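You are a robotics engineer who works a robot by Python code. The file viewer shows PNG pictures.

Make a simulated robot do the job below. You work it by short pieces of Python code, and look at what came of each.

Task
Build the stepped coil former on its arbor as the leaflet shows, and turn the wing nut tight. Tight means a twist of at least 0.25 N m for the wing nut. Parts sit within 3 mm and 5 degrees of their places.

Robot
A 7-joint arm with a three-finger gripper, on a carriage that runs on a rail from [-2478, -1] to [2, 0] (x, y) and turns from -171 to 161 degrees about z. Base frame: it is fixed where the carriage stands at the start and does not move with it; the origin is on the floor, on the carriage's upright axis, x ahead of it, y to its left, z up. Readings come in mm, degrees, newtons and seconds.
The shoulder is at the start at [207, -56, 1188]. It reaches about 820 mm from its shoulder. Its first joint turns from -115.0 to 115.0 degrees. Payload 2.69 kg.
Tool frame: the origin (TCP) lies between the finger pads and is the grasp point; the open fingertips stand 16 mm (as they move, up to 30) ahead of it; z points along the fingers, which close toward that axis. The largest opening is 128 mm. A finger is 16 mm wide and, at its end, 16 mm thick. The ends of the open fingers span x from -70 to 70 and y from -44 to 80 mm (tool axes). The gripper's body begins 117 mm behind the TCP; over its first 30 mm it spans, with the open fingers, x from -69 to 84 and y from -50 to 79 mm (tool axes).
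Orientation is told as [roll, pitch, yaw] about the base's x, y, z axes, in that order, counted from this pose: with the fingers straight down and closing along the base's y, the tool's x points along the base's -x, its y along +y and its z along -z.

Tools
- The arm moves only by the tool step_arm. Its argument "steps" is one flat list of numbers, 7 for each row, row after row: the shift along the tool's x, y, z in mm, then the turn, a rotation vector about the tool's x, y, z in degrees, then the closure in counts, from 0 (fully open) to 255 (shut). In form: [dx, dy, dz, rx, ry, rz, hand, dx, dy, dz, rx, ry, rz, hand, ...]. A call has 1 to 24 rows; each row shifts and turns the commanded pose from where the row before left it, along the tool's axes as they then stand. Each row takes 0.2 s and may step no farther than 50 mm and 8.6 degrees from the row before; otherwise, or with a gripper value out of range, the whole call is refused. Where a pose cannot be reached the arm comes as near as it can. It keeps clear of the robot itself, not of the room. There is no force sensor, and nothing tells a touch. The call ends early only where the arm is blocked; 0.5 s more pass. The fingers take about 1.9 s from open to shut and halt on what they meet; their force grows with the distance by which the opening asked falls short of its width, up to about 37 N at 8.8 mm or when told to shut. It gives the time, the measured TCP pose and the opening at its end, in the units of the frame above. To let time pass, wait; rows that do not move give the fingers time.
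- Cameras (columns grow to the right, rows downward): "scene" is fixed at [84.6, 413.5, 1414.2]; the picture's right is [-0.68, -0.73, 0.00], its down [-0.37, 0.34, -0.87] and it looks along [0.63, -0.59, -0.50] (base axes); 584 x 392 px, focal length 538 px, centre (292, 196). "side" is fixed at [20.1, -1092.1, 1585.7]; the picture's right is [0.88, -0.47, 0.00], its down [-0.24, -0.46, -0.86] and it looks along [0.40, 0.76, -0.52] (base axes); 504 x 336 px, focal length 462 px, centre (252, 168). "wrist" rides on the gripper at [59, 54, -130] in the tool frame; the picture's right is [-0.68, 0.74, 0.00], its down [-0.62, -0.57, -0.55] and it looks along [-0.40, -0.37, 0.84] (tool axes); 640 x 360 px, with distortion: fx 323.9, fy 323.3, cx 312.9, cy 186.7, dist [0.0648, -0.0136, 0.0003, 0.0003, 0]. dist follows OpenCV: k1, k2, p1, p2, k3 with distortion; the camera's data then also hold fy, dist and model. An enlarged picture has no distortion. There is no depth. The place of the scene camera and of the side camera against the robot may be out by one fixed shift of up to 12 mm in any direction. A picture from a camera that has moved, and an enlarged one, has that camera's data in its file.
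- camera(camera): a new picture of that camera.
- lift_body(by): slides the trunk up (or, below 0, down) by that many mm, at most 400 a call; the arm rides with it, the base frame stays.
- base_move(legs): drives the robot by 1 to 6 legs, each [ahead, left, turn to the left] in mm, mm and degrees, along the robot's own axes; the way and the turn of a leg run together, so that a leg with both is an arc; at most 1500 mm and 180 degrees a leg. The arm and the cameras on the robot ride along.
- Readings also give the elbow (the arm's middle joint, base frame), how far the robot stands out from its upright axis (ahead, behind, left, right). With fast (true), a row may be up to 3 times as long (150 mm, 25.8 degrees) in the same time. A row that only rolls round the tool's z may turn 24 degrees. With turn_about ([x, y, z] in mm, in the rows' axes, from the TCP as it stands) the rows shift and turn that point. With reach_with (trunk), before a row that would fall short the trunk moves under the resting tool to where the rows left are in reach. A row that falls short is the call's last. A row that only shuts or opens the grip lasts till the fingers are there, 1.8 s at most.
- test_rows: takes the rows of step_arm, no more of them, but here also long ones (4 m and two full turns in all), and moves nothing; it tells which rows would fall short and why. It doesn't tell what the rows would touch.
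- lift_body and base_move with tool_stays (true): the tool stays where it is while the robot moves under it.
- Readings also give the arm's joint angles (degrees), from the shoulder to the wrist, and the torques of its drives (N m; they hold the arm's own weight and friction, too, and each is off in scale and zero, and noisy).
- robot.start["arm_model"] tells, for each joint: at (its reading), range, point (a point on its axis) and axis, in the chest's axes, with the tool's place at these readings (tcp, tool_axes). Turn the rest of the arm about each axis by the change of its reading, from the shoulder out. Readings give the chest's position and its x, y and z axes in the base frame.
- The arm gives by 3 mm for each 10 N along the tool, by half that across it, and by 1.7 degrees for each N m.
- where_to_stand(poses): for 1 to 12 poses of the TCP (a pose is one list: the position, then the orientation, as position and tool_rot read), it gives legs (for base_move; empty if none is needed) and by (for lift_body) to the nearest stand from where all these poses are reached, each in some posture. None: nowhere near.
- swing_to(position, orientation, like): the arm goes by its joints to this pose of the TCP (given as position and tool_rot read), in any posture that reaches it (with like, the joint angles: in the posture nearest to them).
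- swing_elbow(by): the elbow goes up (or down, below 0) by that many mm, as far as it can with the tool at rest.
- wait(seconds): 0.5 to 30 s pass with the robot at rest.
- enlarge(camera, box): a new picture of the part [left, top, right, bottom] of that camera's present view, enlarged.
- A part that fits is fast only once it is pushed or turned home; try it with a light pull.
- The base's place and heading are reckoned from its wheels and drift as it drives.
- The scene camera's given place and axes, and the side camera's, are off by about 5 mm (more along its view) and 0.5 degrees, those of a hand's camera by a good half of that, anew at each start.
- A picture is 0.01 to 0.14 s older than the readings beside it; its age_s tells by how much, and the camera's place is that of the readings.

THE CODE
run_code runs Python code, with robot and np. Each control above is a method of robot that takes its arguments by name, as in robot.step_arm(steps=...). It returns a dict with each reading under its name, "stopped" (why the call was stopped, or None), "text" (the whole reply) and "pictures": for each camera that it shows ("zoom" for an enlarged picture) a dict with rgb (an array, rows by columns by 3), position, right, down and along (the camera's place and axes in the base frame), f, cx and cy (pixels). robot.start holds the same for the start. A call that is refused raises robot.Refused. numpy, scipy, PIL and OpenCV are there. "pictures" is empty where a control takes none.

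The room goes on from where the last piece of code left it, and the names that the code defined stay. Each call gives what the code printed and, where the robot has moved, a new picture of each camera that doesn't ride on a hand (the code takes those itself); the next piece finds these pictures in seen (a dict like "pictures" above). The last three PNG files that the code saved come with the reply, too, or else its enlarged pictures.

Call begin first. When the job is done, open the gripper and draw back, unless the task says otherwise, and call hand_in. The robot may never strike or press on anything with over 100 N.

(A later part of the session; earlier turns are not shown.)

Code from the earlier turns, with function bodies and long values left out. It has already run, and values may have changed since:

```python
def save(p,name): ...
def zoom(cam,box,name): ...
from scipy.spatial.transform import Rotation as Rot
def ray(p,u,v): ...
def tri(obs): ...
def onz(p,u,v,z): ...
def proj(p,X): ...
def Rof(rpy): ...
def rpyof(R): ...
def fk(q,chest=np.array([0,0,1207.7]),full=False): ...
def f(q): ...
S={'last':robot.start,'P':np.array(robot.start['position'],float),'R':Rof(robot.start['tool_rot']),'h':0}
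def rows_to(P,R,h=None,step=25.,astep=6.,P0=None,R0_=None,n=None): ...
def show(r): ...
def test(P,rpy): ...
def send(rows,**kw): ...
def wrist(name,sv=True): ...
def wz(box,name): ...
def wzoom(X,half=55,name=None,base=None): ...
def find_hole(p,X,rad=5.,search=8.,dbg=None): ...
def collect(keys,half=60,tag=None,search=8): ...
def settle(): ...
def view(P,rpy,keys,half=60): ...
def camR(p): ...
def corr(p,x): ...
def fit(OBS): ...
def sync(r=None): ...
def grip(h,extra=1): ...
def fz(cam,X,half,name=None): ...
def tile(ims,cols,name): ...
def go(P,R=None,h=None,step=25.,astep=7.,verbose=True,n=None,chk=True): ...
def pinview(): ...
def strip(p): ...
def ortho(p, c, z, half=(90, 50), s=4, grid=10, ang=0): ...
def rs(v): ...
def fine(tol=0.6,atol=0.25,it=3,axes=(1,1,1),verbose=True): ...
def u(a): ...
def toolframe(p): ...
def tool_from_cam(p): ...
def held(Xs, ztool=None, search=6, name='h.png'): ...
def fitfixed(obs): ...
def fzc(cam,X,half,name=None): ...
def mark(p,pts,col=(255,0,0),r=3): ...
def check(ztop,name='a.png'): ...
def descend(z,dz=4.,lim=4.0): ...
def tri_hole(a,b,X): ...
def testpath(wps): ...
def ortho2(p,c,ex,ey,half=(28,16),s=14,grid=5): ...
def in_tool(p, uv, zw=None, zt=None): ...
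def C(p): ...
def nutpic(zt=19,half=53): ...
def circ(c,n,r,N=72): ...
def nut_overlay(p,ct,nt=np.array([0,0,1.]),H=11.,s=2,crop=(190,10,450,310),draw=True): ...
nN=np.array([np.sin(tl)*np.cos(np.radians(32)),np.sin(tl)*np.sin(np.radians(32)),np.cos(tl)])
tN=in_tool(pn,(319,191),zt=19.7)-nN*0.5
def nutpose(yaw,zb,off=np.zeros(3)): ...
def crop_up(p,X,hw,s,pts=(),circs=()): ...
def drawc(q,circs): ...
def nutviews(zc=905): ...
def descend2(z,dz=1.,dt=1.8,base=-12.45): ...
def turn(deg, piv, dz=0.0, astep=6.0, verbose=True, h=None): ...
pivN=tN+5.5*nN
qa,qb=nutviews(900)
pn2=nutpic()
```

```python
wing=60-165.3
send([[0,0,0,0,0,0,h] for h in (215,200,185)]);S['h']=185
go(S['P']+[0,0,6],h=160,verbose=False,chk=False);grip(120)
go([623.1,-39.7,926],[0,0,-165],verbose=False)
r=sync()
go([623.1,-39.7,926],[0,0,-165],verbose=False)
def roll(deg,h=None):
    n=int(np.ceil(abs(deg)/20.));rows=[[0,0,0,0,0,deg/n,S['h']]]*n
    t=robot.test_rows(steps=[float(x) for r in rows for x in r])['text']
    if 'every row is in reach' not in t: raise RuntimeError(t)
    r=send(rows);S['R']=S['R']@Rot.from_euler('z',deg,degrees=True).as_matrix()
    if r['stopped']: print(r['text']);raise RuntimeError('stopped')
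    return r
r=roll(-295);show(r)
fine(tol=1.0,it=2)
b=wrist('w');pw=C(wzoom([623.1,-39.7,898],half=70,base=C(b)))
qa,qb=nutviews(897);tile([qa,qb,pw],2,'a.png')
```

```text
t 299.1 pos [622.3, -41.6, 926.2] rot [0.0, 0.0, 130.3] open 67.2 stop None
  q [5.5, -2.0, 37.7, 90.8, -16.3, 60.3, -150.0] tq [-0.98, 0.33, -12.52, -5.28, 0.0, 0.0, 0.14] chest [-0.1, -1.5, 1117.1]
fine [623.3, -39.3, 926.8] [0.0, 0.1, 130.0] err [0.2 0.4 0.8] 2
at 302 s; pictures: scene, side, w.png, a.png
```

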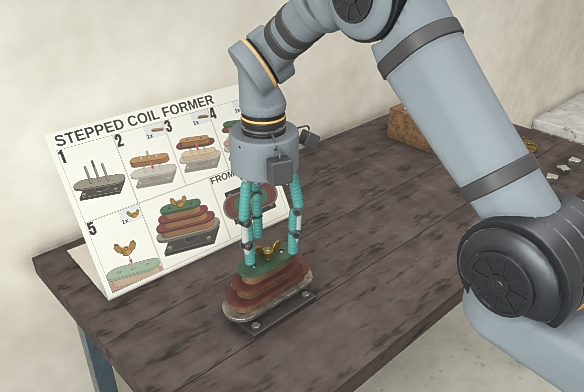

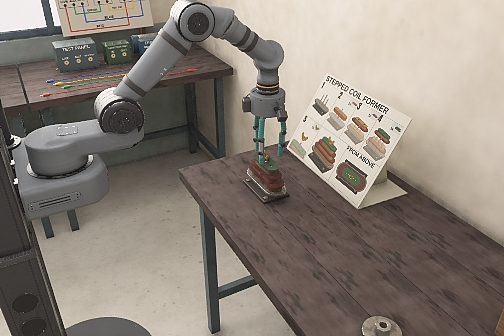

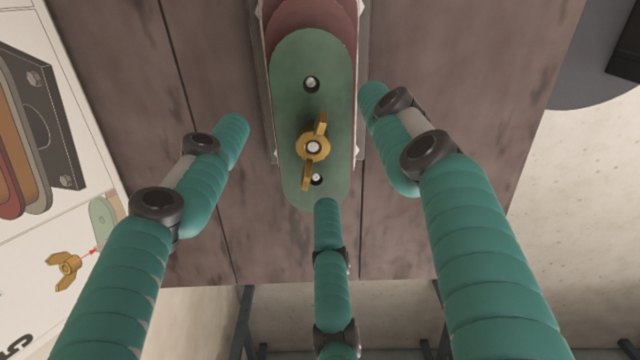

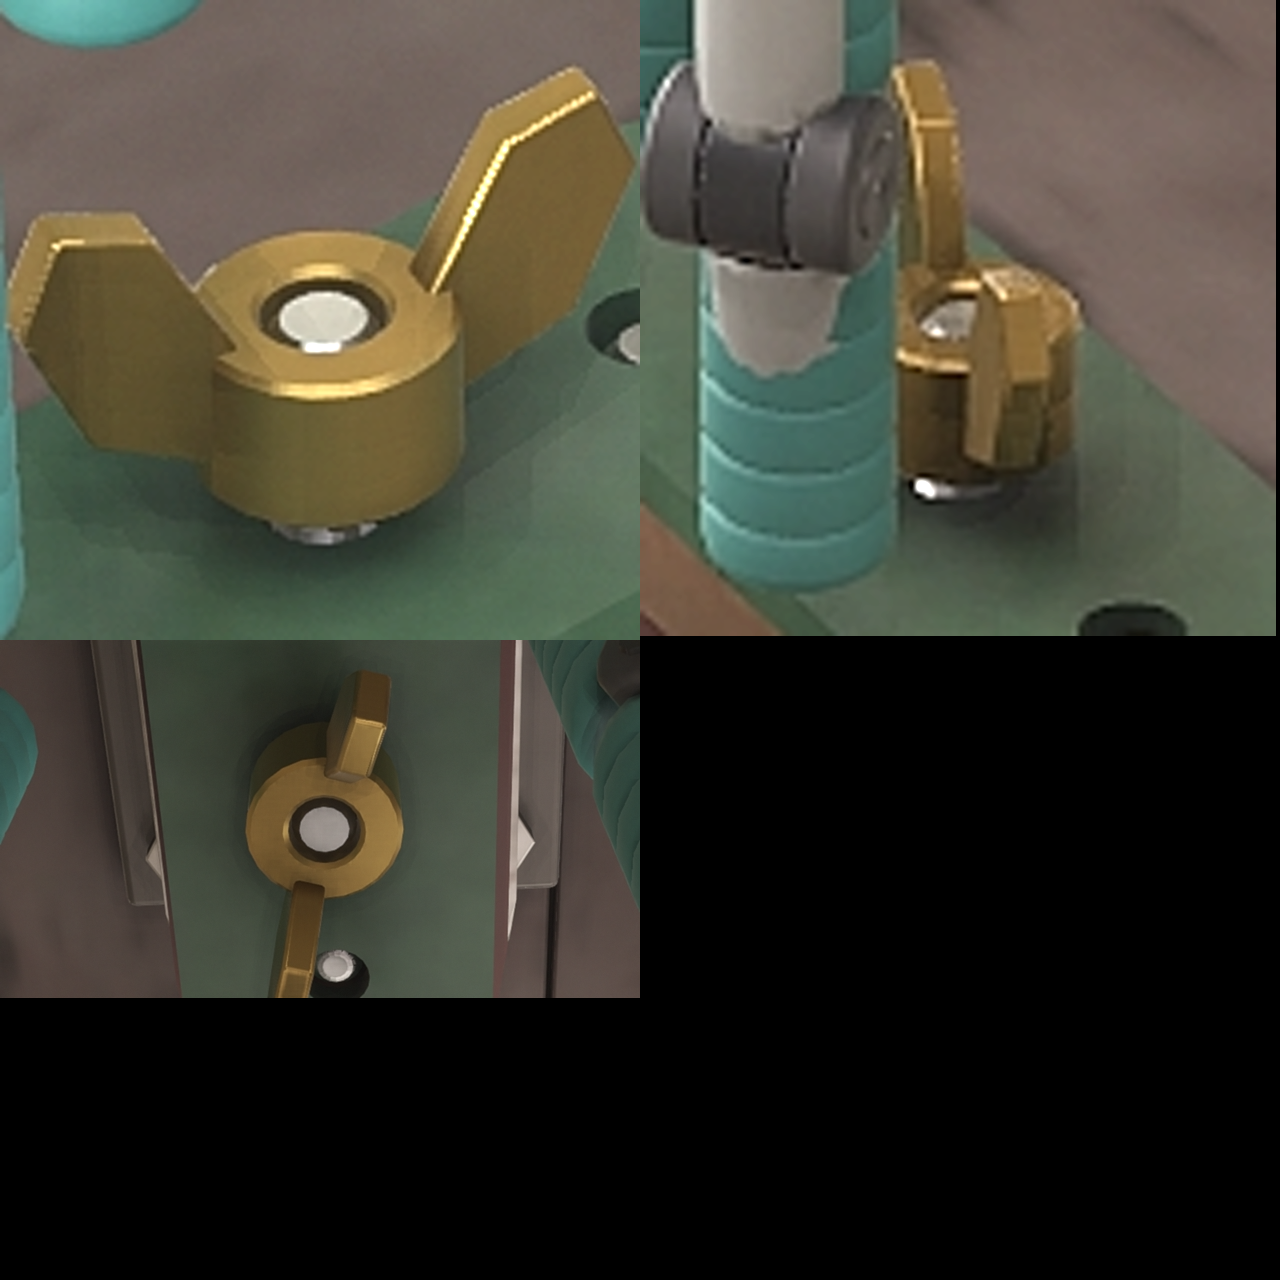

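```python
d=onz(pw,308,246,898)-onz(pw,347,138,898);print('wing',np.degrees(np.arctan2(d[1],d[0])))
t=in_tool(pw,(324,190),zw=897.3);print('stud in tool',t, S['P']+S['R']@t)
cen=S['P']+S['R']@t;cen=np.array([0.5*(cen[0]+623.2),0.5*(cen[1]-39.7),0]);print(cen)
ZG=917.
def regrip(psi,wingang,h=228,z=None):
    th=(180+psi-wingang)%180   # wing axis in tool frame
    f=min((90,210,330),key=lambda a:abs(((a-th-90)+90)%180-90))
    piv=1.1*u(f)+[0,0,24]
    R=Rof([0,0,psi]);P=cen-R@piv;P[2]=z or ZG
    print('thumb',f,'wing axis in tool',th)
    go([P[0],P[1],S['P'][2]],R,verbose=False);go(P,h=150,step=4,verbose=False,chk=False)
    send([[0,0,0,0,0,0,k] for k in (170,185,198,208,216,222,h)]);r=grip(h,2);show(r)
    return piv
wing=74.7
piv=regrip(134.7,wing)
for i in range(5):
    r=turn(60,piv,dz=-0.15,astep=7.5)
    if r['joint torques'][6]>0.35: break
settle();qa,qb=nutviews(897);tile([qa,qb,nutpic()],2,'a.png')
```

```text
wing 69.10956324854419
stud in tool [-0.9   1.39 28.6 ] [621.45 -39.9  897.4 ]
[622.33 -39.8    0.  ]
thumb 330 wing axis in tool 60.0
t 306.8 pos [622.8, -38.6, 917.5] rot [-0.1, 0.1, 134.9] open 19.9 stop None
  q [5.9, -2.9, 38.3, 92.0, -15.5, 57.9, -153.4] tq [-0.55, -0.12, -12.56, -5.65, -0.05, 0.1, 0.13] chest [0.0, -1.4, 1117.1]
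yaw 74.6 q7 -95.7 err [ 2.05 -0.06  0.25] lag [-0.1 -0.1 -0.1] open 19.5 tq [-2.03, -0.53, -11.43, -3.94, 0.57, 1.27, 0.18] z 917.1
yaw 14.5 q7 -38.5 err [-0.01 -1.37  1.4 ] lag [-0.2 -0.1 -0.2] open 20.1 tq [-3.86, -2.11, -11.44, -4.09, 1.03, 1.32, 0.19] z 918.1
yaw -45.0 q7 16.5 err [-1.09 -1.61  2.05] lag [-0.3  0.   0.3] open 20.1 tq [-2.97, -1.16, -12.88, -4.96, 1.07, 0.4, 0.16] z 918.6
yaw -105.3 q7 73.6 err [-1.31  0.07  0.4 ] lag [-0.4 -0.  -0. ] open 20.1 tq [-3.02, -1.52, -14.74, -6.84, 1.01, -0.29, 0.18] z 916.8
yaw -165.5 q7 131.1 err [-0.65  1.37 -0.45] lag [-0.5 -0.  -0.2] open 20.1 tq [-0.86, -1.5, -14.03, -6.6, 0.46, 0.09, 0.12] z 915.8
at 317 s; pictures: scene, side, a.png
```

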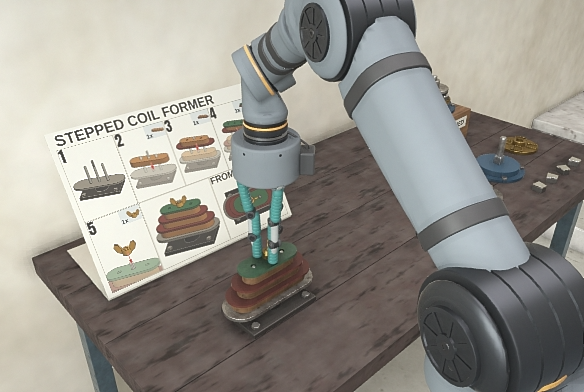

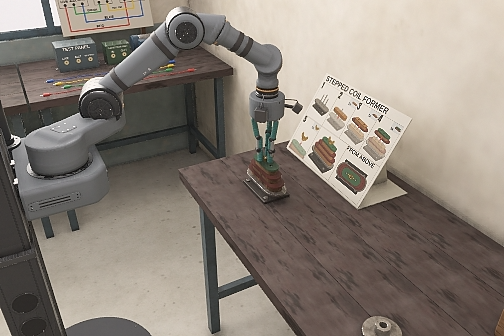

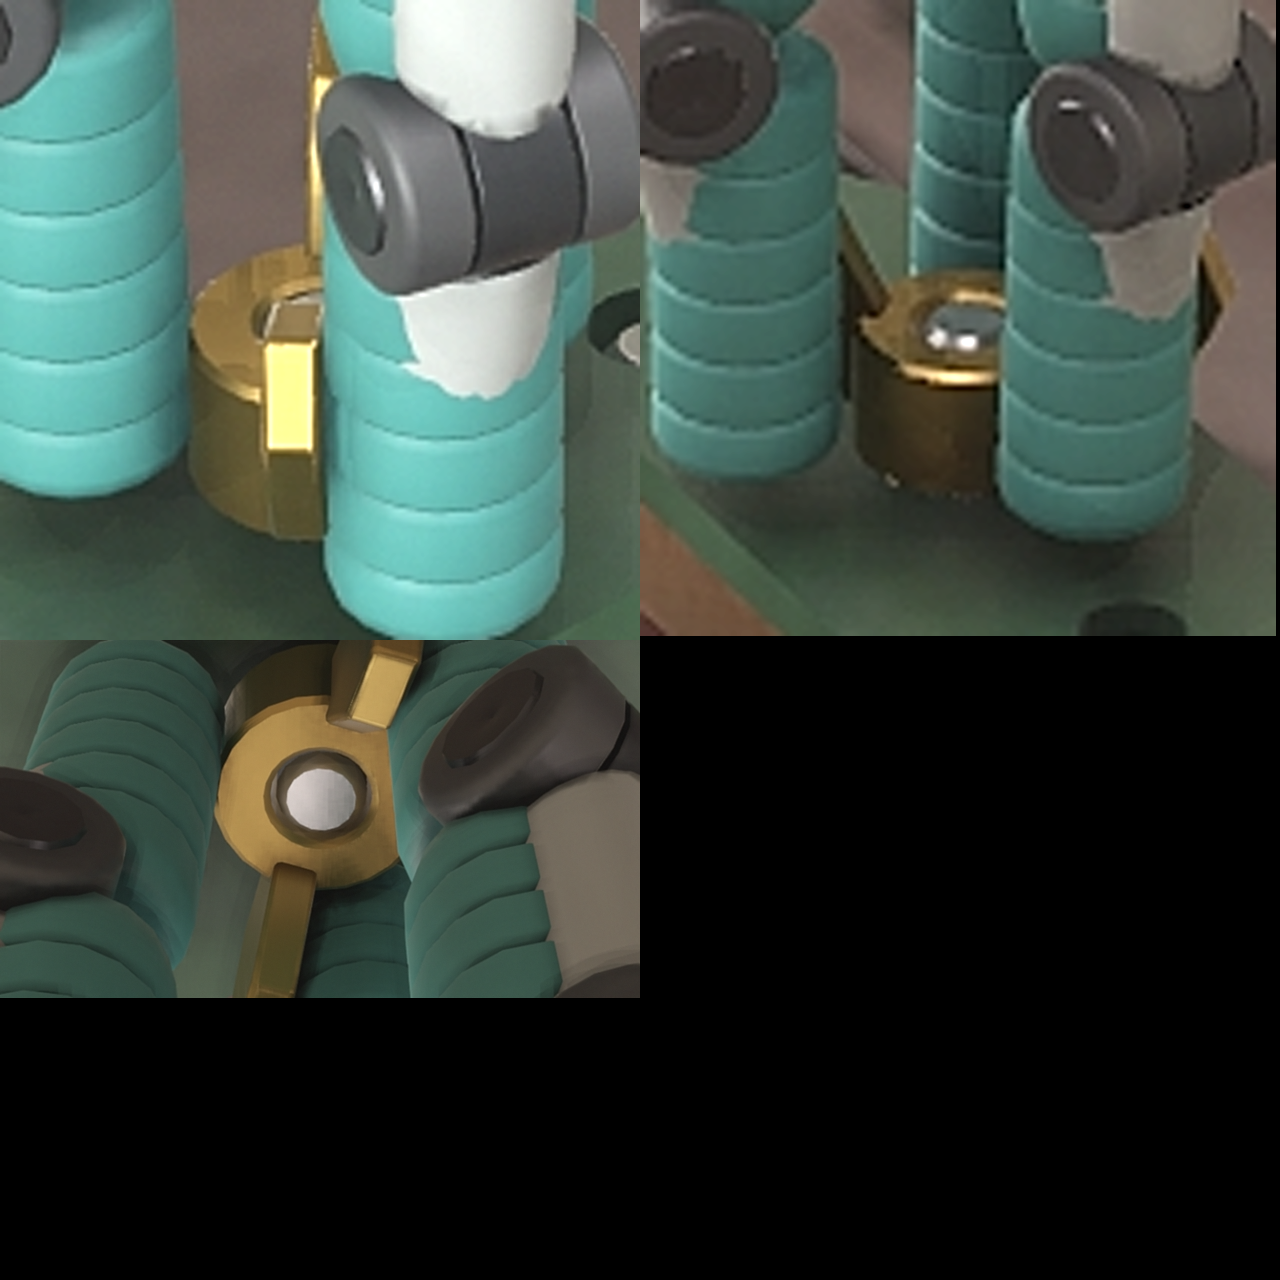

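```python
wing=(wing-300)%180
def rewind(deg=300):
    send([[0,0,0,0,0,0,h] for h in (212,195,175)]);S['h']=175
    go(S['P']+[0,0,5],h=150,verbose=False,chk=False);grip(120)
    r=roll(-deg)
    return r
def stroke(total=300,inc=30,thr=0.33,z=None):
    global wing,piv
    rewind()
    psi=rpyof(S['R'])[2]
    piv=regrip(psi,wing,z=z);done=0
    while done<total:
        r=turn(inc,piv,dz=-inc/360*1.0,astep=7.5);done+=inc;wing=(wing-inc)%180
        if r['joint torques'][6]>thr: print('torque up after',done);return False
    return True
cen=np.array([622.6,-40.3,0])
ok=stroke(z=916.5)
settle();v1=nutviews(897);n1_=nutpic()
if ok: ok=stroke(z=916)
settle();qa,qb=nutviews(897);tile([v1[0],v1[1],qa,qb],2,'a.png');tile([n1_,nutpic()],2,'b.png')
```

```text
thumb 90 wing axis in tool 5.684341886080802e-14
t 328.0 pos [622.6, -38.8, 918.2] rot [0.1, -0.2, 134.7] open 20.2 stop None
  q [7.0, -4.2, 38.9, 91.0, -15.7, 58.8, -153.3] tq [-1.66, -0.98, -12.87, -6.41, 0.49, -0.17, 0.13] chest [0.5, 0.2, 1117.6]
yaw 104.8 q7 -124.9 err [-0.76  0.92  1.58] lag [0.6 0.2 0.1] open 20.2 tq [-2.41, -1.15, -14.08, -7.52, 0.77, -0.31, 0.18] z 918.0
yaw 74.9 q7 -96.6 err [0.64 0.29 1.67] lag [0.4 0.1 0.2] open 20.2 tq [-1.87, -0.74, -13.4, -6.28, 0.78, -0.3, 0.19] z 918.0
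yaw 44.6 q7 -68.9 err [0.63 0.58 1.65] lag [ 0.3 -0.2 -0.1] open 20.2 tq [-2.23, -0.87, -12.95, -6.54, 0.52, -0.04, 0.18] z 917.9
yaw 14.9 q7 -40.7 err [0.02 0.46 0.83] lag [ 0.4 -0.1  0.2] open 20.2 tq [-2.42, -0.9, -13.49, -6.75, 0.67, -0.18, 0.19] z 917.0
yaw -15.4 q7 -11.9 err [0.19 0.46 0.82] lag [ 0.3 -0.1 -0.1] open 20.2 tq [-2.85, -1.6, -14.43, -7.86, 0.8, -0.2, 0.17] z 916.9
yaw -45.3 q7 16.8 err [0.78 0.57 2.4 ] lag [ 0.1 -0.2 -0. ] open 20.2 tq [-2.05, -0.63, -13.69, -6.62, 0.58, -0.31, 0.19] z 918.4
yaw -75.3 q7 45.4 err [0.86 0.38 2.38] lag [ 0.1 -0.1 -0. ] open 20.2 tq [-2.87, -1.41, -13.98, -7.47, 0.88, -0.33, 0.17] z 918.3
yaw -105.3 q7 74.1 err [1.36 0.21 0.37] lag [ 0.2 -0.3 -0. ] open 20.2 tq [-2.22, -0.97, -14.54, -7.33, 0.57, -0.16, 0.18] z 916.2
yaw -135.2 q7 102.7 err [1.27 0.02 0.35] lag [ 0.1 -0.1  0.1] open 20.2 tq [-2.24, -0.96, -14.87, -7.51, 0.61, -0.12, 0.17] z 916.1
yaw -165.3 q7 131.9 err [-0.02 -0.26  1.13] lag [ 0.  0. -0.] open 20.2 tq [-1.47, -1.17, -15.08, -7.57, 0.54, -0.1, 0.18] z 916.8
thumb 210 wing axis in tool 120.00000000000011
t 351.2 pos [624.7, -39.7, 917.5] rot [0.0, -0.1, 134.7] open 19.9 stop None
  q [6.3, -2.9, 38.8, 90.9, -15.6, 58.8, -153.9] tq [-0.46, -0.08, -12.58, -5.67, -0.11, 0.01, 0.1] chest [0.3, 0.6, 1118.2]
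yaw 105.0 q7 -125.3 err [0.69 0.66 1.68] lag [-0.1  0.2  0.3] open 19.3 tq [-1.67, -0.49, -13.02, -5.8, 0.32, 0.54, 0.16] z 917.6
yaw 74.7 q7 -96.5 err [1.08 0.47 1.67] lag [-0.   0.1 -0. ] open 20.1 tq [-2.76, -1.04, -13.67, -6.15, 0.71, 0.28, 0.18] z 917.5
yaw 44.5 q7 -67.6 err [0.26 0.38 1.05] lag [-0.1  0.1 -0.2] open 20.1 tq [-2.85, -1.09, -12.94, -5.38, 0.68, 0.2, 0.17] z 916.8
yaw 14.6 q7 -39.0 err [ 0.96 -1.39  1.73] lag [ 0.   0.  -0.1] open 19.5 tq [-3.31, -1.58, -13.75, -7.04, 0.88, 0.02, 0.18] z 917.4
yaw -15.6 q7 -10.4 err [0.27 0.42 0.62] lag [-0.1 -0.3 -0.3] open 19.5 tq [-3.28, -1.68, -15.41, -8.71, 1.09, -0.43, 0.16] z 916.2
yaw -45.2 q7 17.7 err [-0.82 -0.76  3.3 ] lag [-0.4 -0.3  0.1] open 19.5 tq [-2.94, -1.47, -15.08, -8.12, 1.18, -0.82, 0.17] z 918.8
yaw -75.5 q7 45.2 err [-0.39  0.04  0.88] lag [-0.7 -0.1 -0.2] open 19.5 tq [-2.05, -1.59, -15.7, -8.3, 0.82, -0.55, 0.16] z 916.3
yaw -105.6 q7 73.8 err [0.12 1.83 1.17] lag [-0.6  0.1 -0.3] open 19.5 tq [-1.34, -0.83, -15.13, -8.34, 0.41, -0.76, 0.17] z 916.5
yaw -135.5 q7 102.1 err [-0.56  1.32  1.85] lag [-0.4  0.1 -0.2] open 19.5 tq [-0.67, -0.18, -15.15, -7.96, 0.13, -0.71, 0.18] z 917.1
yaw -165.4 q7 130.8 err [-0.06  1.49  1.83] lag [-0.3  0.2 -0.1] open 19.5 tq [-1.59, -0.47, -15.49, -7.24, 0.34, -0.52, 0.17] z 917.0
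at 363 s; pictures: scene, side, a.png, b.png
```

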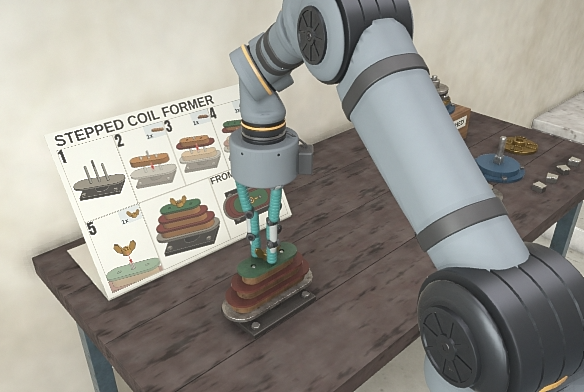

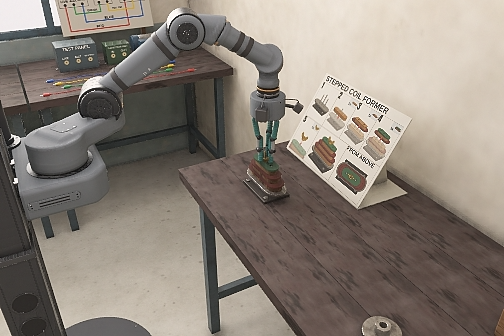

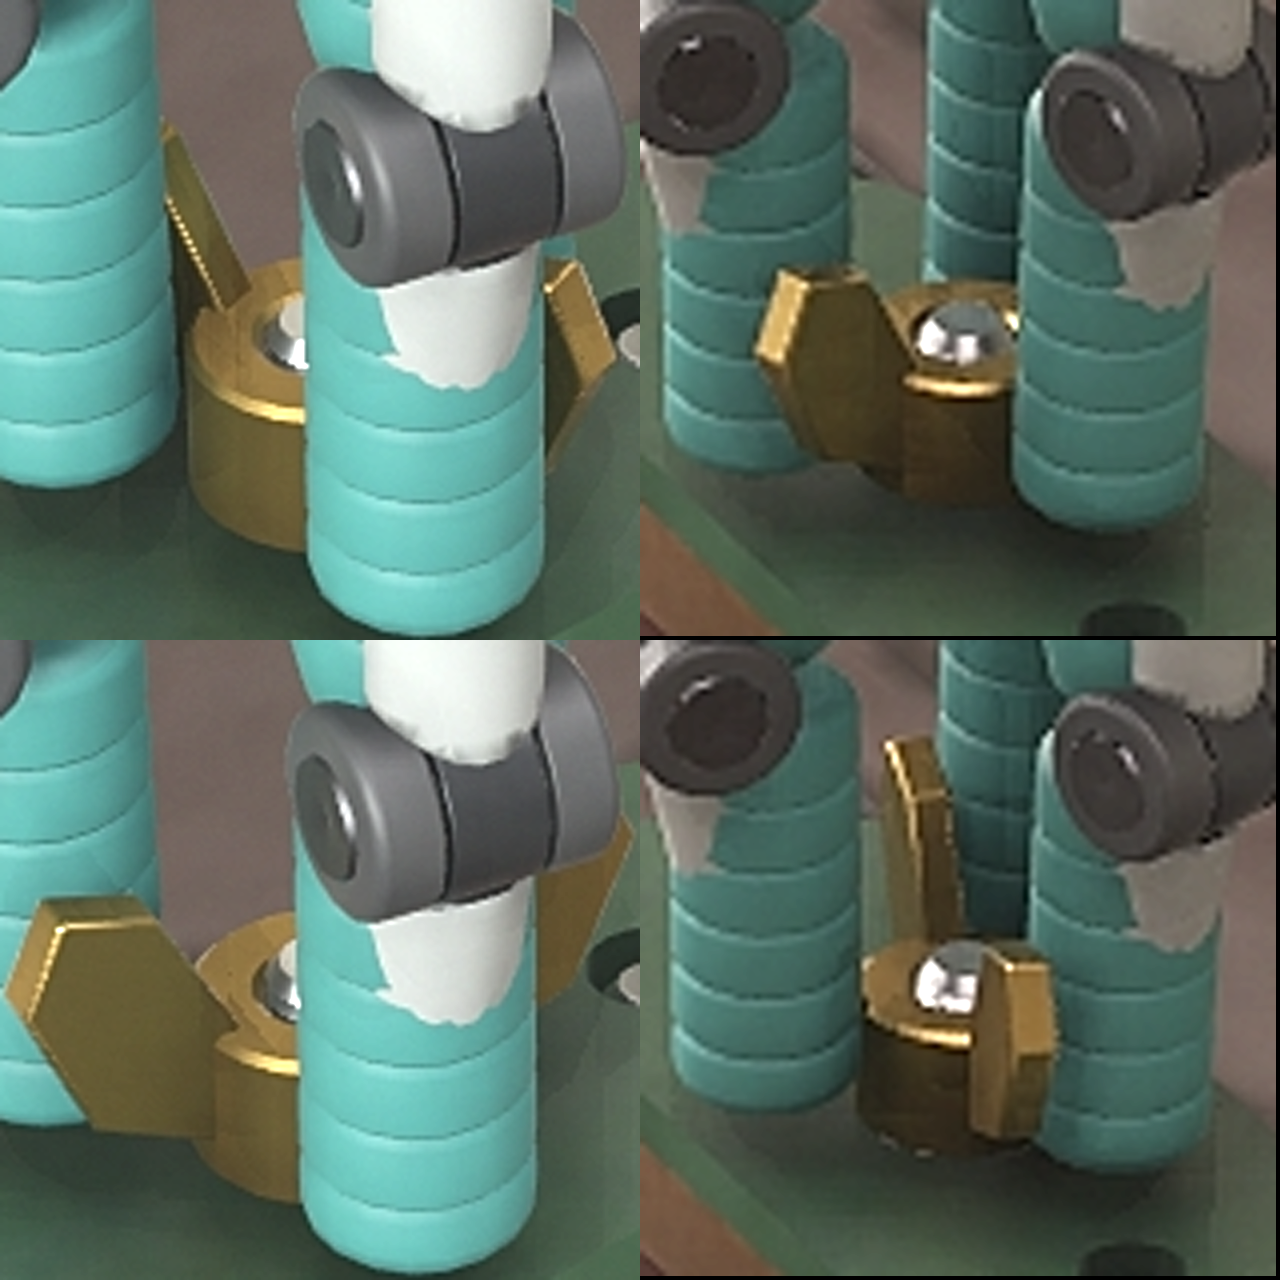

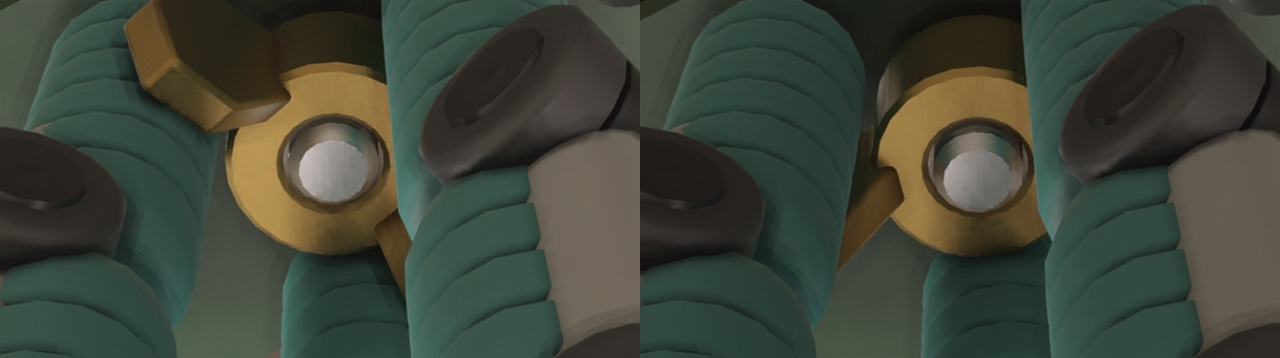

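```python
cen=np.array([622.6,-40.8,0])
def turnp(deg,piv,dz=0,astep=7.5):
    r=turn(deg,piv,dz=dz,astep=astep,verbose=False);print('yaw',r['tool_rot'][2],'cmd',round(rpyof(S['R'])[2],1),'open',r['opening'],'tq',r['joint torques']);return r
def stroke(total=300,inc=15,thr=0.28,z=None):
    global wing,piv
    rewind()
    psi=rpyof(S['R'])[2]
    piv=regrip(psi,wing,z=z);done=0
    while done<total:
        r=turnp(inc,piv,dz=-inc/360*1.25);done+=inc;wing=(wing-inc)%180
        if r['joint torques'][6]>thr: print('torque up after',done);return False
    return True
ok=stroke(z=914.5)
settle();qa,qb=nutviews(897);tile([qa,qb],2,'a.png');save(nutpic(),'b.png')
```

```text
thumb 330 wing axis in tool 60.00000000000017
t 373.6 pos [623.4, -39.6, 918.1] rot [-0.2, 0.0, 134.5] open 19.8 stop None
  q [6.8, -3.7, 38.5, 91.9, -15.2, 57.9, -153.3] tq [0.34, 0.57, -13.33, -6.53, -0.35, -0.56, 0.13] chest [-0.6, -0.6, 1118.4]
yaw 120.1 cmd 119.7 open 19.8 tq [0.03, 0.94, -13.13, -6.61, -0.46, -0.52, 0.17]
yaw 105.1 cmd 104.7 open 19.8 tq [-0.06, 0.91, -12.91, -6.85, -0.4, -0.47, 0.16]
yaw 89.8 cmd 89.7 open 19.8 tq [0.04, 0.57, -12.53, -6.15, -0.18, 0.04, 0.1]
yaw 74.8 cmd 74.7 open 19.8 tq [-0.45, 0.26, -11.41, -5.17, -0.19, 0.26, 0.15]
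yaw 59.6 cmd 59.7 open 19.8 tq [-1.1, -0.51, -11.89, -4.68, 0.35, 0.63, 0.14]
yaw 44.8 cmd 44.7 open 19.8 tq [-1.21, -0.42, -11.59, -4.52, 0.33, 0.93, 0.12]
yaw 30.0 cmd 29.7 open 19.8 tq [-1.79, -0.49, -11.97, -4.78, 0.45, 0.82, 0.17]
yaw 14.9 cmd 14.7 open 19.8 tq [-2.46, -1.07, -11.97, -4.92, 0.8, 0.56, 0.19]
yaw -0.1 cmd -0.3 open 19.8 tq [-2.15, -0.7, -12.53, -5.75, 0.65, 0.14, 0.17]
yaw -15.0 cmd -15.3 open 19.8 tq [-3.06, -1.46, -14.01, -7.09, 1.1, -0.09, 0.19]
yaw -30.1 cmd -30.3 open 19.8 tq [-2.95, -2.21, -13.33, -6.44, 1.36, 0.03, 0.16]
yaw -45.0 cmd -45.3 open 19.8 tq [-2.44, -1.3, -13.64, -7.43, 1.18, -0.46, 0.2]
yaw -60.2 cmd -60.3 open 19.8 tq [-2.59, -2.06, -14.25, -7.87, 0.99, -0.31, 0.18]
yaw -75.0 cmd -75.3 open 19.8 tq [-2.48, -1.3, -14.47, -7.0, 0.61, -0.26, 0.19]
yaw -90.1 cmd -90.3 open 19.8 tq [-1.86, -1.01, -13.66, -6.84, 0.51, -0.25, 0.2]
yaw -105.2 cmd -105.3 open 19.8 tq [-2.57, -1.64, -14.57, -7.85, 0.83, -0.34, 0.24]
yaw -120.1 cmd -120.3 open 19.8 tq [-2.6, -1.31, -14.38, -7.28, 0.98, -0.58, 0.26]
yaw -134.8 cmd -135.3 open 19.8 tq [-1.9, -0.81, -13.63, -7.17, 0.5, -0.18, 0.28]
yaw -149.6 cmd -150.3 open 19.8 tq [-1.68, -0.55, -14.19, -6.85, 0.66, -0.39, 0.32]
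torque up after 285
at 388 s; pictures: scene, side, a.png, b.png
```

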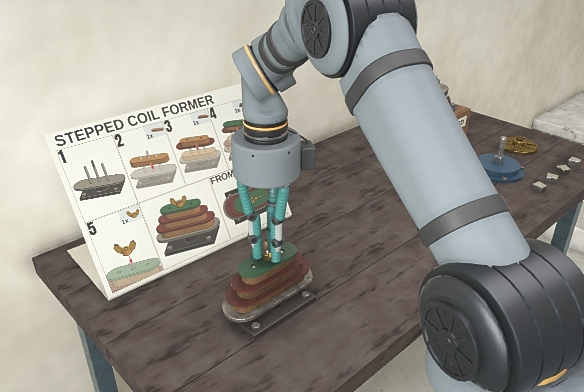

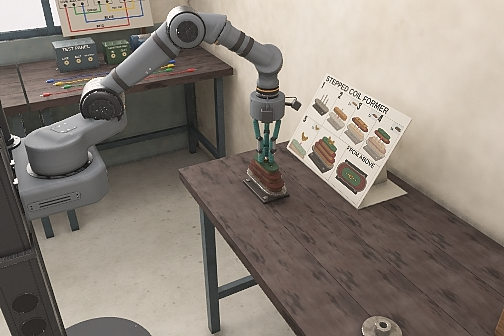

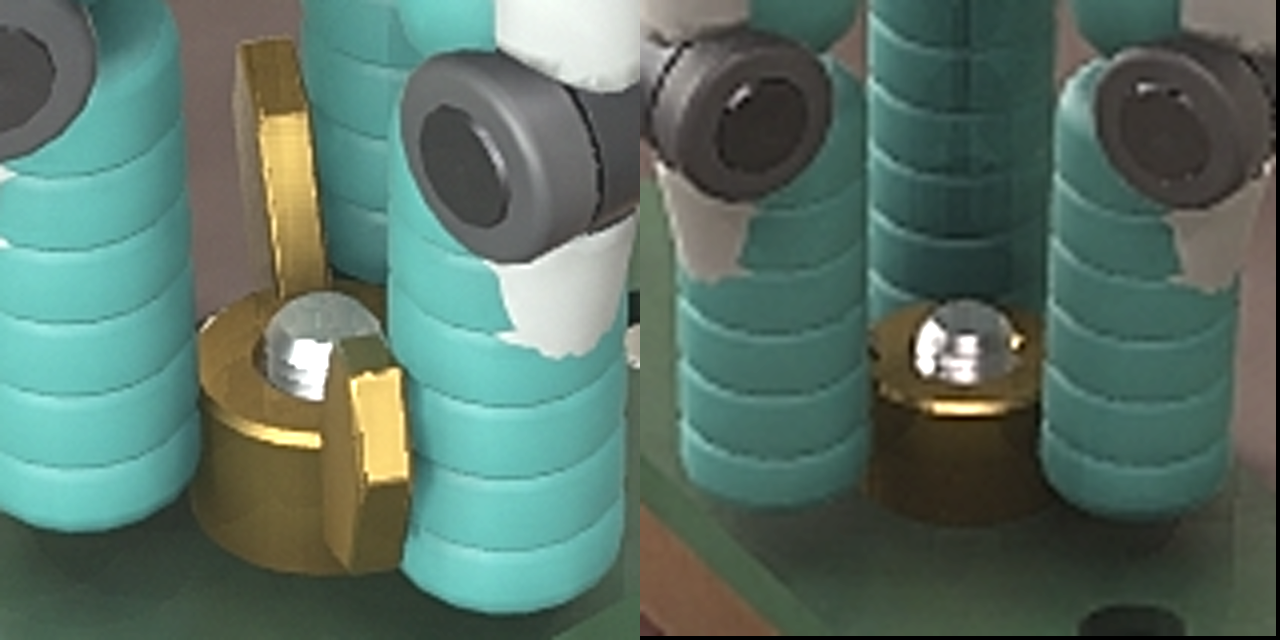

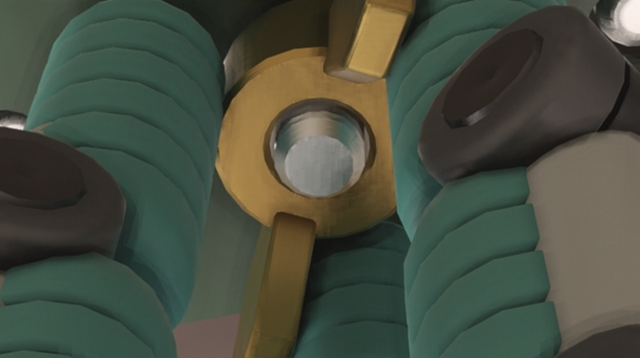

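```python
def tq7(n=6):
    v=[settle()['joint torques'][6] for i in range(n)];return np.mean(v),np.std(v)
print('held',tq7())
rewind(240);print('free, after anticlockwise',tq7())
roll(-10);roll(10);print('free, after clockwise',tq7())
psi=rpyof(S['R'])[2];print(psi,wing)
piv=regrip(psi,wing,h=240,z=914)
LOG=[]
for i in range(9):
    r=turnp(10,piv,dz=-0.03,astep=5);wing=(wing-10)%180
    m=tq7(3);LOG.append((wing,m[0]));print('   wing',round(wing,1),m)
    if m[0]>0.6: break
settle();qa,qb=nutviews(897);tile([qa,qb],2,'a.png');save(nutpic(),'b.png')
```

```text
held (np.float64(0.18833333333333332), np.float64(0.05727613425813194))
free, after anticlockwise (np.float64(0.11333333333333333), np.float64(0.01795054935711501))
free, after clockwise (np.float64(0.09999999999999999), np.float64(0.01414213562373095))
89.70000000000006 149.7
thumb 210 wing axis in tool 120.00000000000006
t 408.6 pos [623.2, -41.2, 918.2] rot [0.0, -0.3, 89.9] open 19.2 stop None
  q [1.9, 3.3, 38.6, 91.5, -15.3, 58.2, -110.8] tq [-0.29, 0.14, -12.81, -5.53, -0.13, -0.13, 0.07] chest [-0.6, 1.1, 1119.3]
yaw 80.3 cmd 79.7 open 19.2 tq [-0.77, 0.43, -12.7, -5.7, 0.11, 0.13, 0.36]
   wing 139.7 (np.float64(0.21999999999999997), np.float64(0.01414213562373095))
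yaw 70.5 cmd 69.7 open 19.2 tq [-1.86, -0.34, -13.09, -6.16, 0.59, -0.13, 0.38]
   wing 129.7 (np.float64(0.27), np.float64(0.021602468994692862))
yaw 60.1 cmd 59.7 open 19.2 tq [-1.68, -0.44, -12.56, -6.51, 0.42, 0.03, 0.4]
   wing 119.7 (np.float64(0.26), np.float64(0.04242640687119285))
yaw 50.5 cmd 49.7 open 19.2 tq [-1.78, -0.41, -12.99, -6.18, 0.62, -0.08, 0.39]
   wing 109.7 (np.float64(0.30666666666666664), np.float64(0.054365021434333645))
yaw 40.4 cmd 39.7 open 19.2 tq [-1.8, -0.53, -12.66, -6.45, 0.66, 0.08, 0.44]
   wing 99.7 (np.float64(0.30333333333333334), np.float64(0.016996731711975938))
yaw 30.3 cmd 29.7 open 19.2 tq [-2.63, -1.4, -12.74, -6.38, 0.97, 0.22, 0.47]
   wing 89.7 (np.float64(0.2966666666666667), np.float64(0.036817870057290876))
yaw 20.5 cmd 19.7 open 19.2 tq [-2.09, -0.82, -13.01, -7.26, 0.84, -0.28, 0.47]
   wing 79.7 (np.float64(0.32666666666666666), np.float64(0.030912061651652348))
yaw 10.5 cmd 9.7 open 19.2 tq [-2.14, -1.04, -12.99, -7.32, 0.84, -0.19, 0.5]
   wing 69.7 (np.float64(0.31), np.float64(0.04320493798938573))
yaw 0.3 cmd -0.3 open 19.2 tq [-2.07, -0.69, -13.0, -7.33, 0.74, -0.19, 0.54]
   wing 59.7 (np.float64(0.32), np.float64(0.04546060565661952))
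at 429 s; pictures: scene, side, a.png, b.png
```

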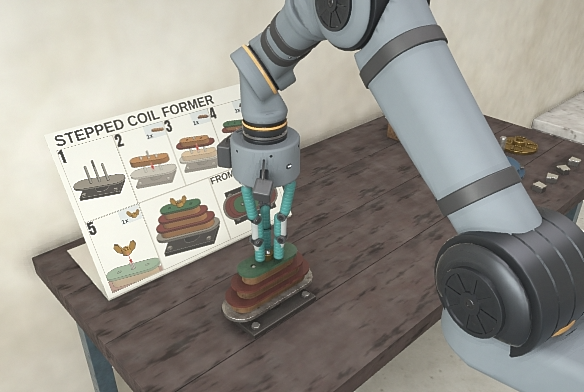

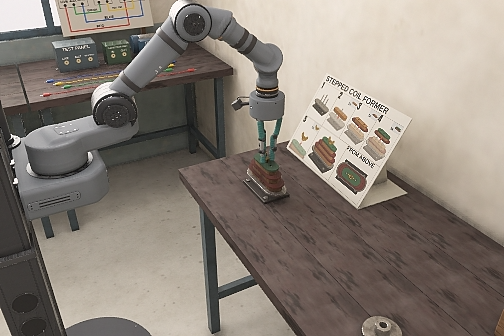

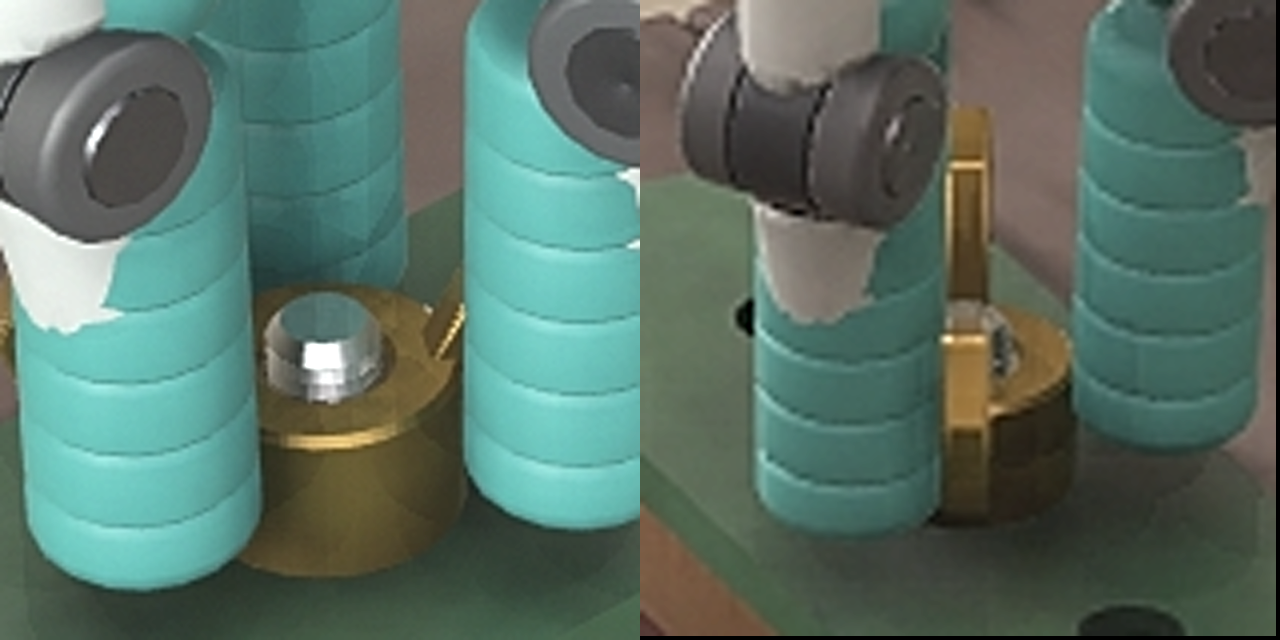

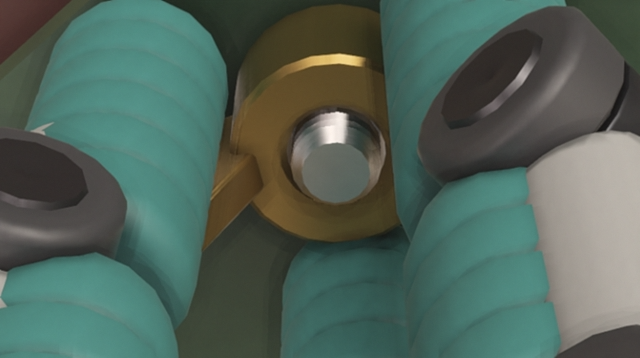

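```python
r=settle();print('rest',r['tool_rot'],r['joint torques'])
for i in range(3):
    r=turnp(10,piv,dz=-0.03,astep=5);wing=(wing-10)%180
print('wing',wing)
for i in range(3): r=settle();print(r['tool_rot'],r['joint torques'][6])
qa0,qb0=nutviews(897)
r=go(S['P']+[0,0,3],chk=False)
qa,qb=nutviews(897);tile([qa0,qb0,qa,qb],2,'a.png')
r=go(S['P']-[0,0,3],chk=False)
```

```text
rest [-0.1, 0.0, 0.0] [-1.87, -1.27, -13.17, -7.01, 0.72, -0.35, 0.22]
yaw -9.6 cmd -10.3 open 19.2 tq [-2.68, -1.1, -13.41, -7.41, 1.14, -0.43, 0.55]
yaw -19.7 cmd -20.3 open 19.2 tq [-2.66, -1.82, -13.59, -7.88, 1.62, -0.3, 0.51]
yaw -29.4 cmd -30.3 open 19.2 tq [-2.13, -0.8, -14.02, -8.16, 1.1, -0.79, 0.61]
wing 29.69999999999999
[-0.2, 0.1, -29.8] 0.43
[-0.2, 0.1, -30.0] 0.33
[-0.2, 0.1, -30.0] 0.32
t 433.7 pos [620.5, -40.0, 917.9] rot [-0.2, 0.2, -30.1] open 19.2 stop None
  q [-14.5, 25.3, 40.5, 87.5, -16.6, 61.1, 3.0] tq [-1.76, -1.97, -16.86, -9.62, 0.87, -0.65, 0.23] chest [-0.7, -0.7, 1116.9]
  err [-1.55 -0.16  1.26] 0.35
t 434.1 pos [620.5, -40.0, 917.9] rot [-0.2, 0.2, -30.1] open 19.2 stop None
  q [-14.5, 25.2, 40.7, 87.3, -16.7, 61.2, 3.0] tq [-1.65, -2.04, -13.47, -8.06, 0.85, -0.77, 0.32] chest [-1.0, -0.8, 1117.5]
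  err [-1.55 -0.16  4.26] 0.35
at 434 s; pictures: scene, side, a.png
```

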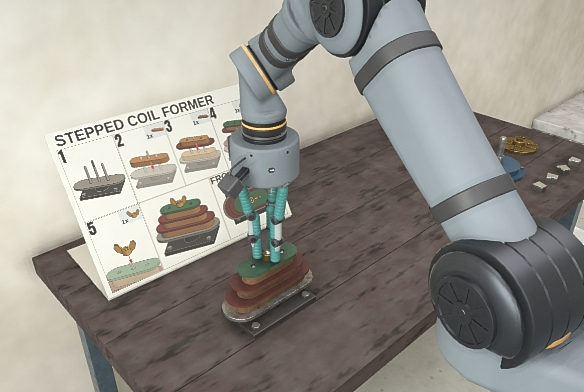

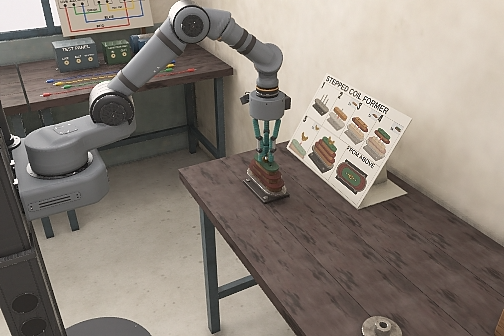

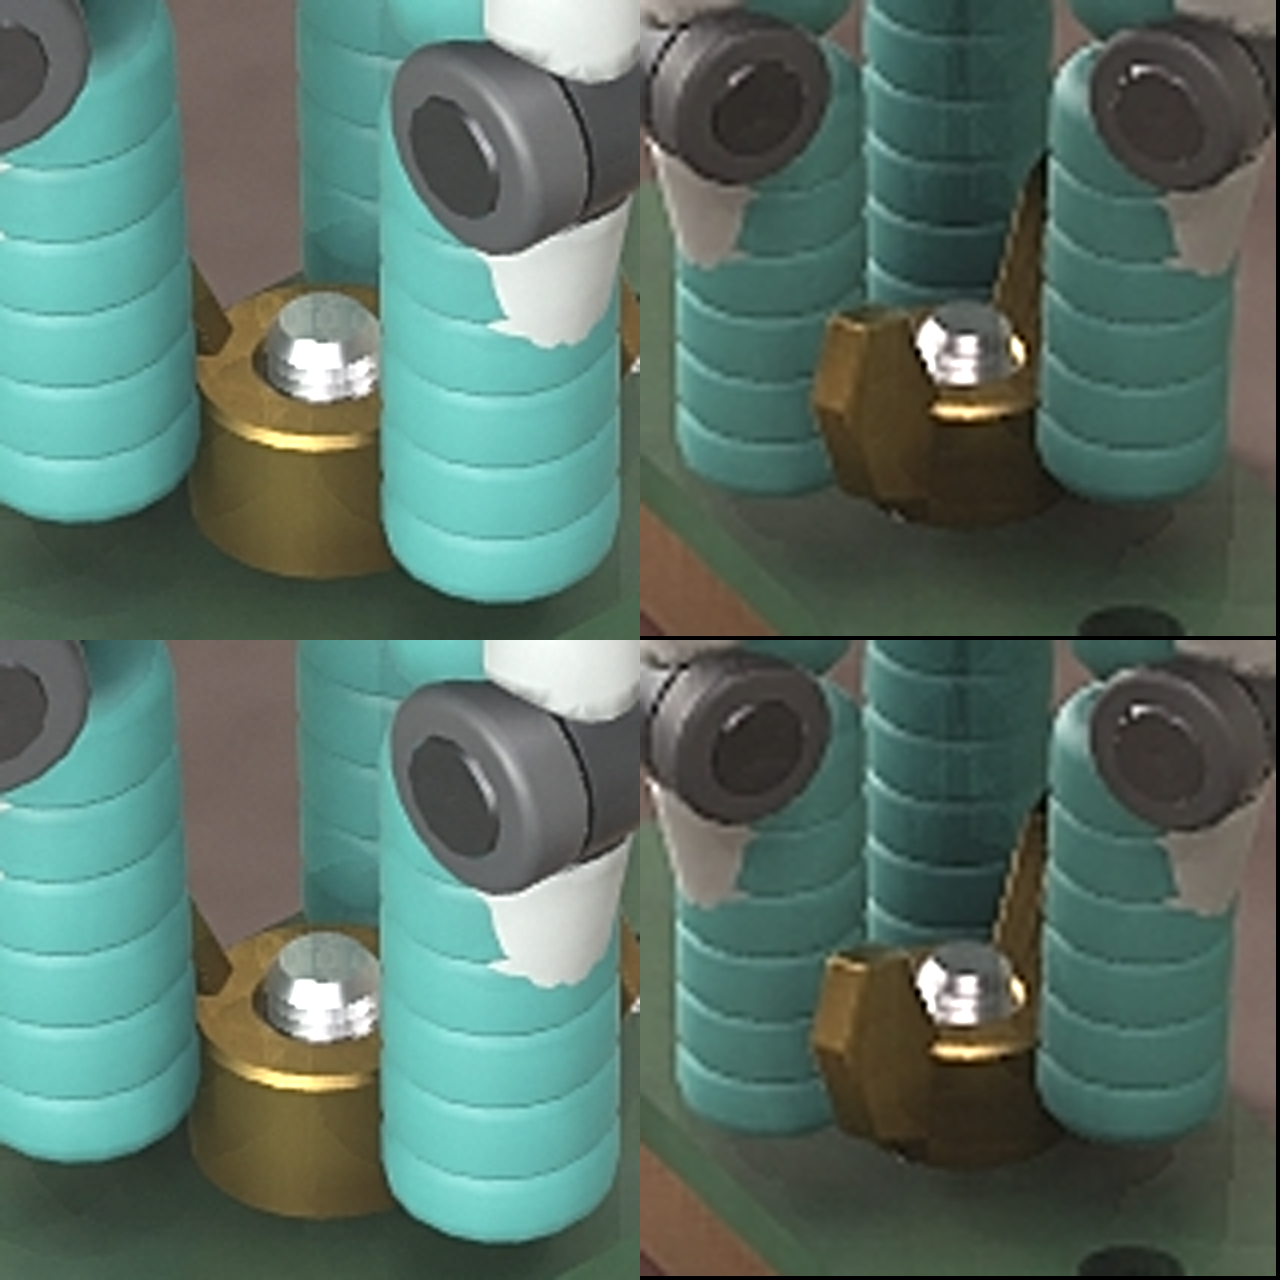

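```python
go(S['P']+[0,0,2],verbose=False,chk=False)
send([[0,0,0,0,0,0,h] for h in (222,208,192,175)]);S['h']=175
go(S['P']+[0,0,6],h=150,verbose=False,chk=False);grip(100)
go([S['P'][0],S['P'][1],965],step=12,verbose=False);grip(0)
go([660,-40,985],[0,0,30],verbose=False);settle()
b=wrist('w');pw=C(wzoom([623,-40,870],half=150,base=C(b)))
top=ortho(pw,[623.1,-39.8],882.5,half=(100,50),s=4,ang=-0.5)
go([520,-230,1080],[0,0,0]);
a=fzc('scene',[623,-40,845],62);b2=fzc('side',[623,-40,845],48)
tile([a,b2],2,'a.png');tile([pw,top],2,'b.png');zoom('scene',[145,155,295,265],'c.png');
```

```text
t 445.9 pos [522.7, -229.3, 1083.6] rot [0.3, 0.2, 0.1] open 128.2 stop None
  q [14.0, 17.8, 19.9, 81.8, -28.1, 94.2, -60.1] tq [0.23, -0.31, -10.02, -6.38, -0.13, 0.12, 0.08] chest [-0.0, 0.5, 1116.2]
  err [2.7 0.7 3.6] 0.37
at 446 s; pictures: scene, side, a.png, b.png, c.png
```

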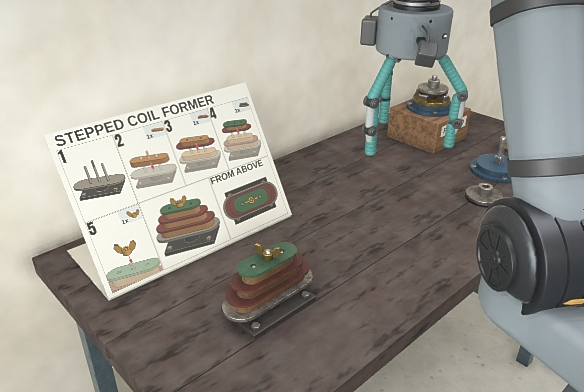

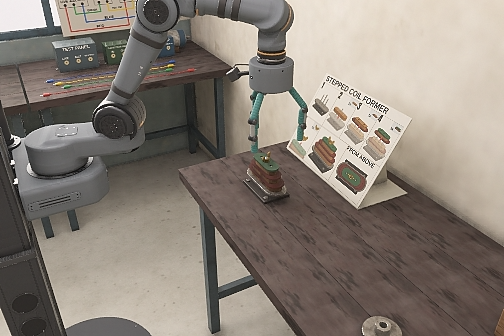

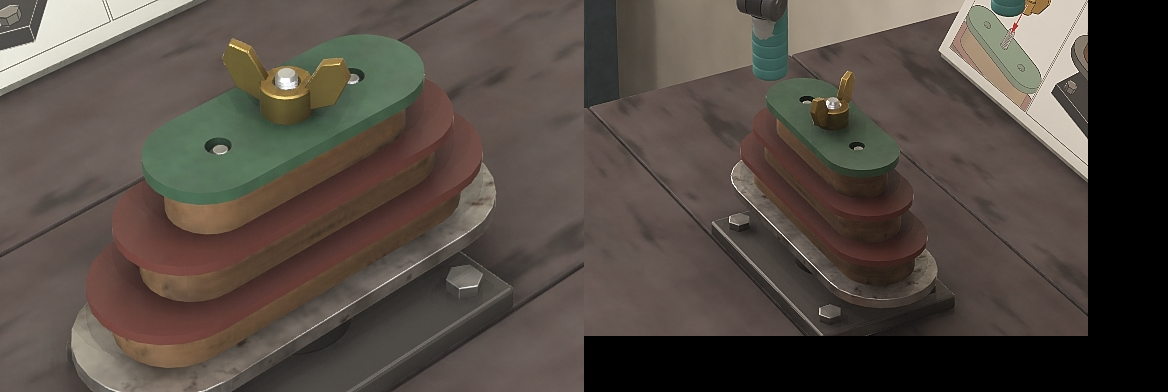

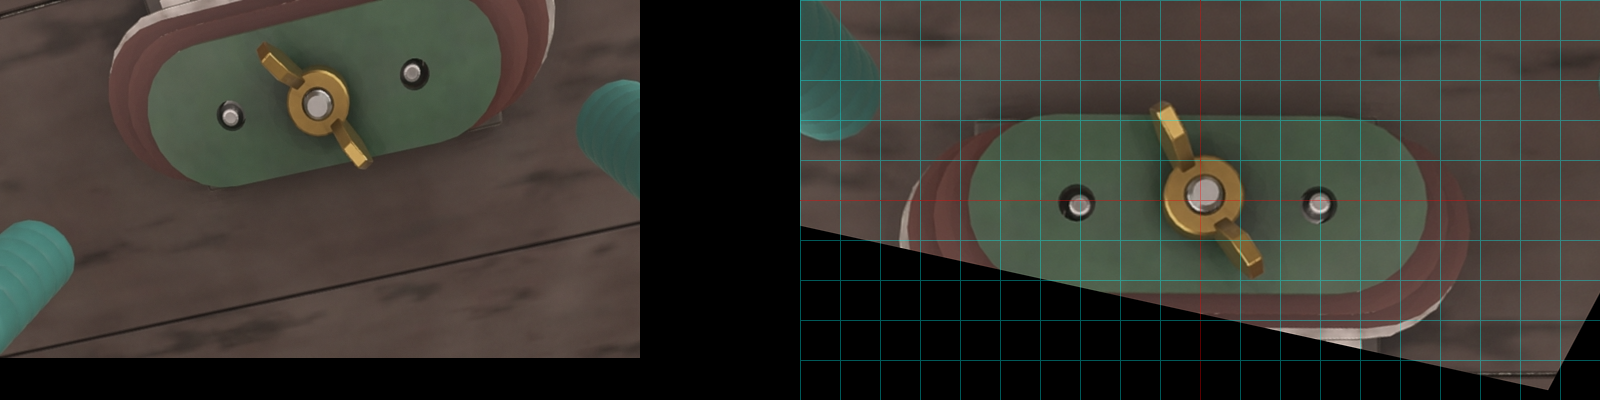

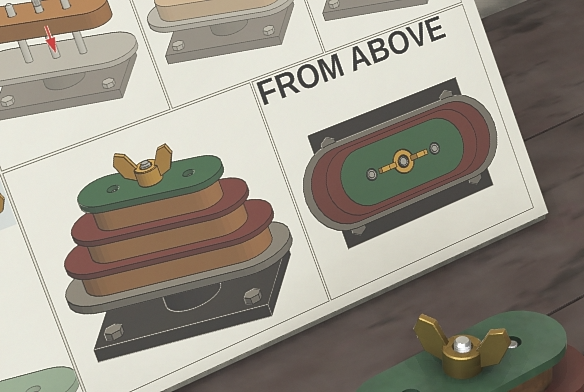

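Request:
hand_in()

```text
Handed in.
```

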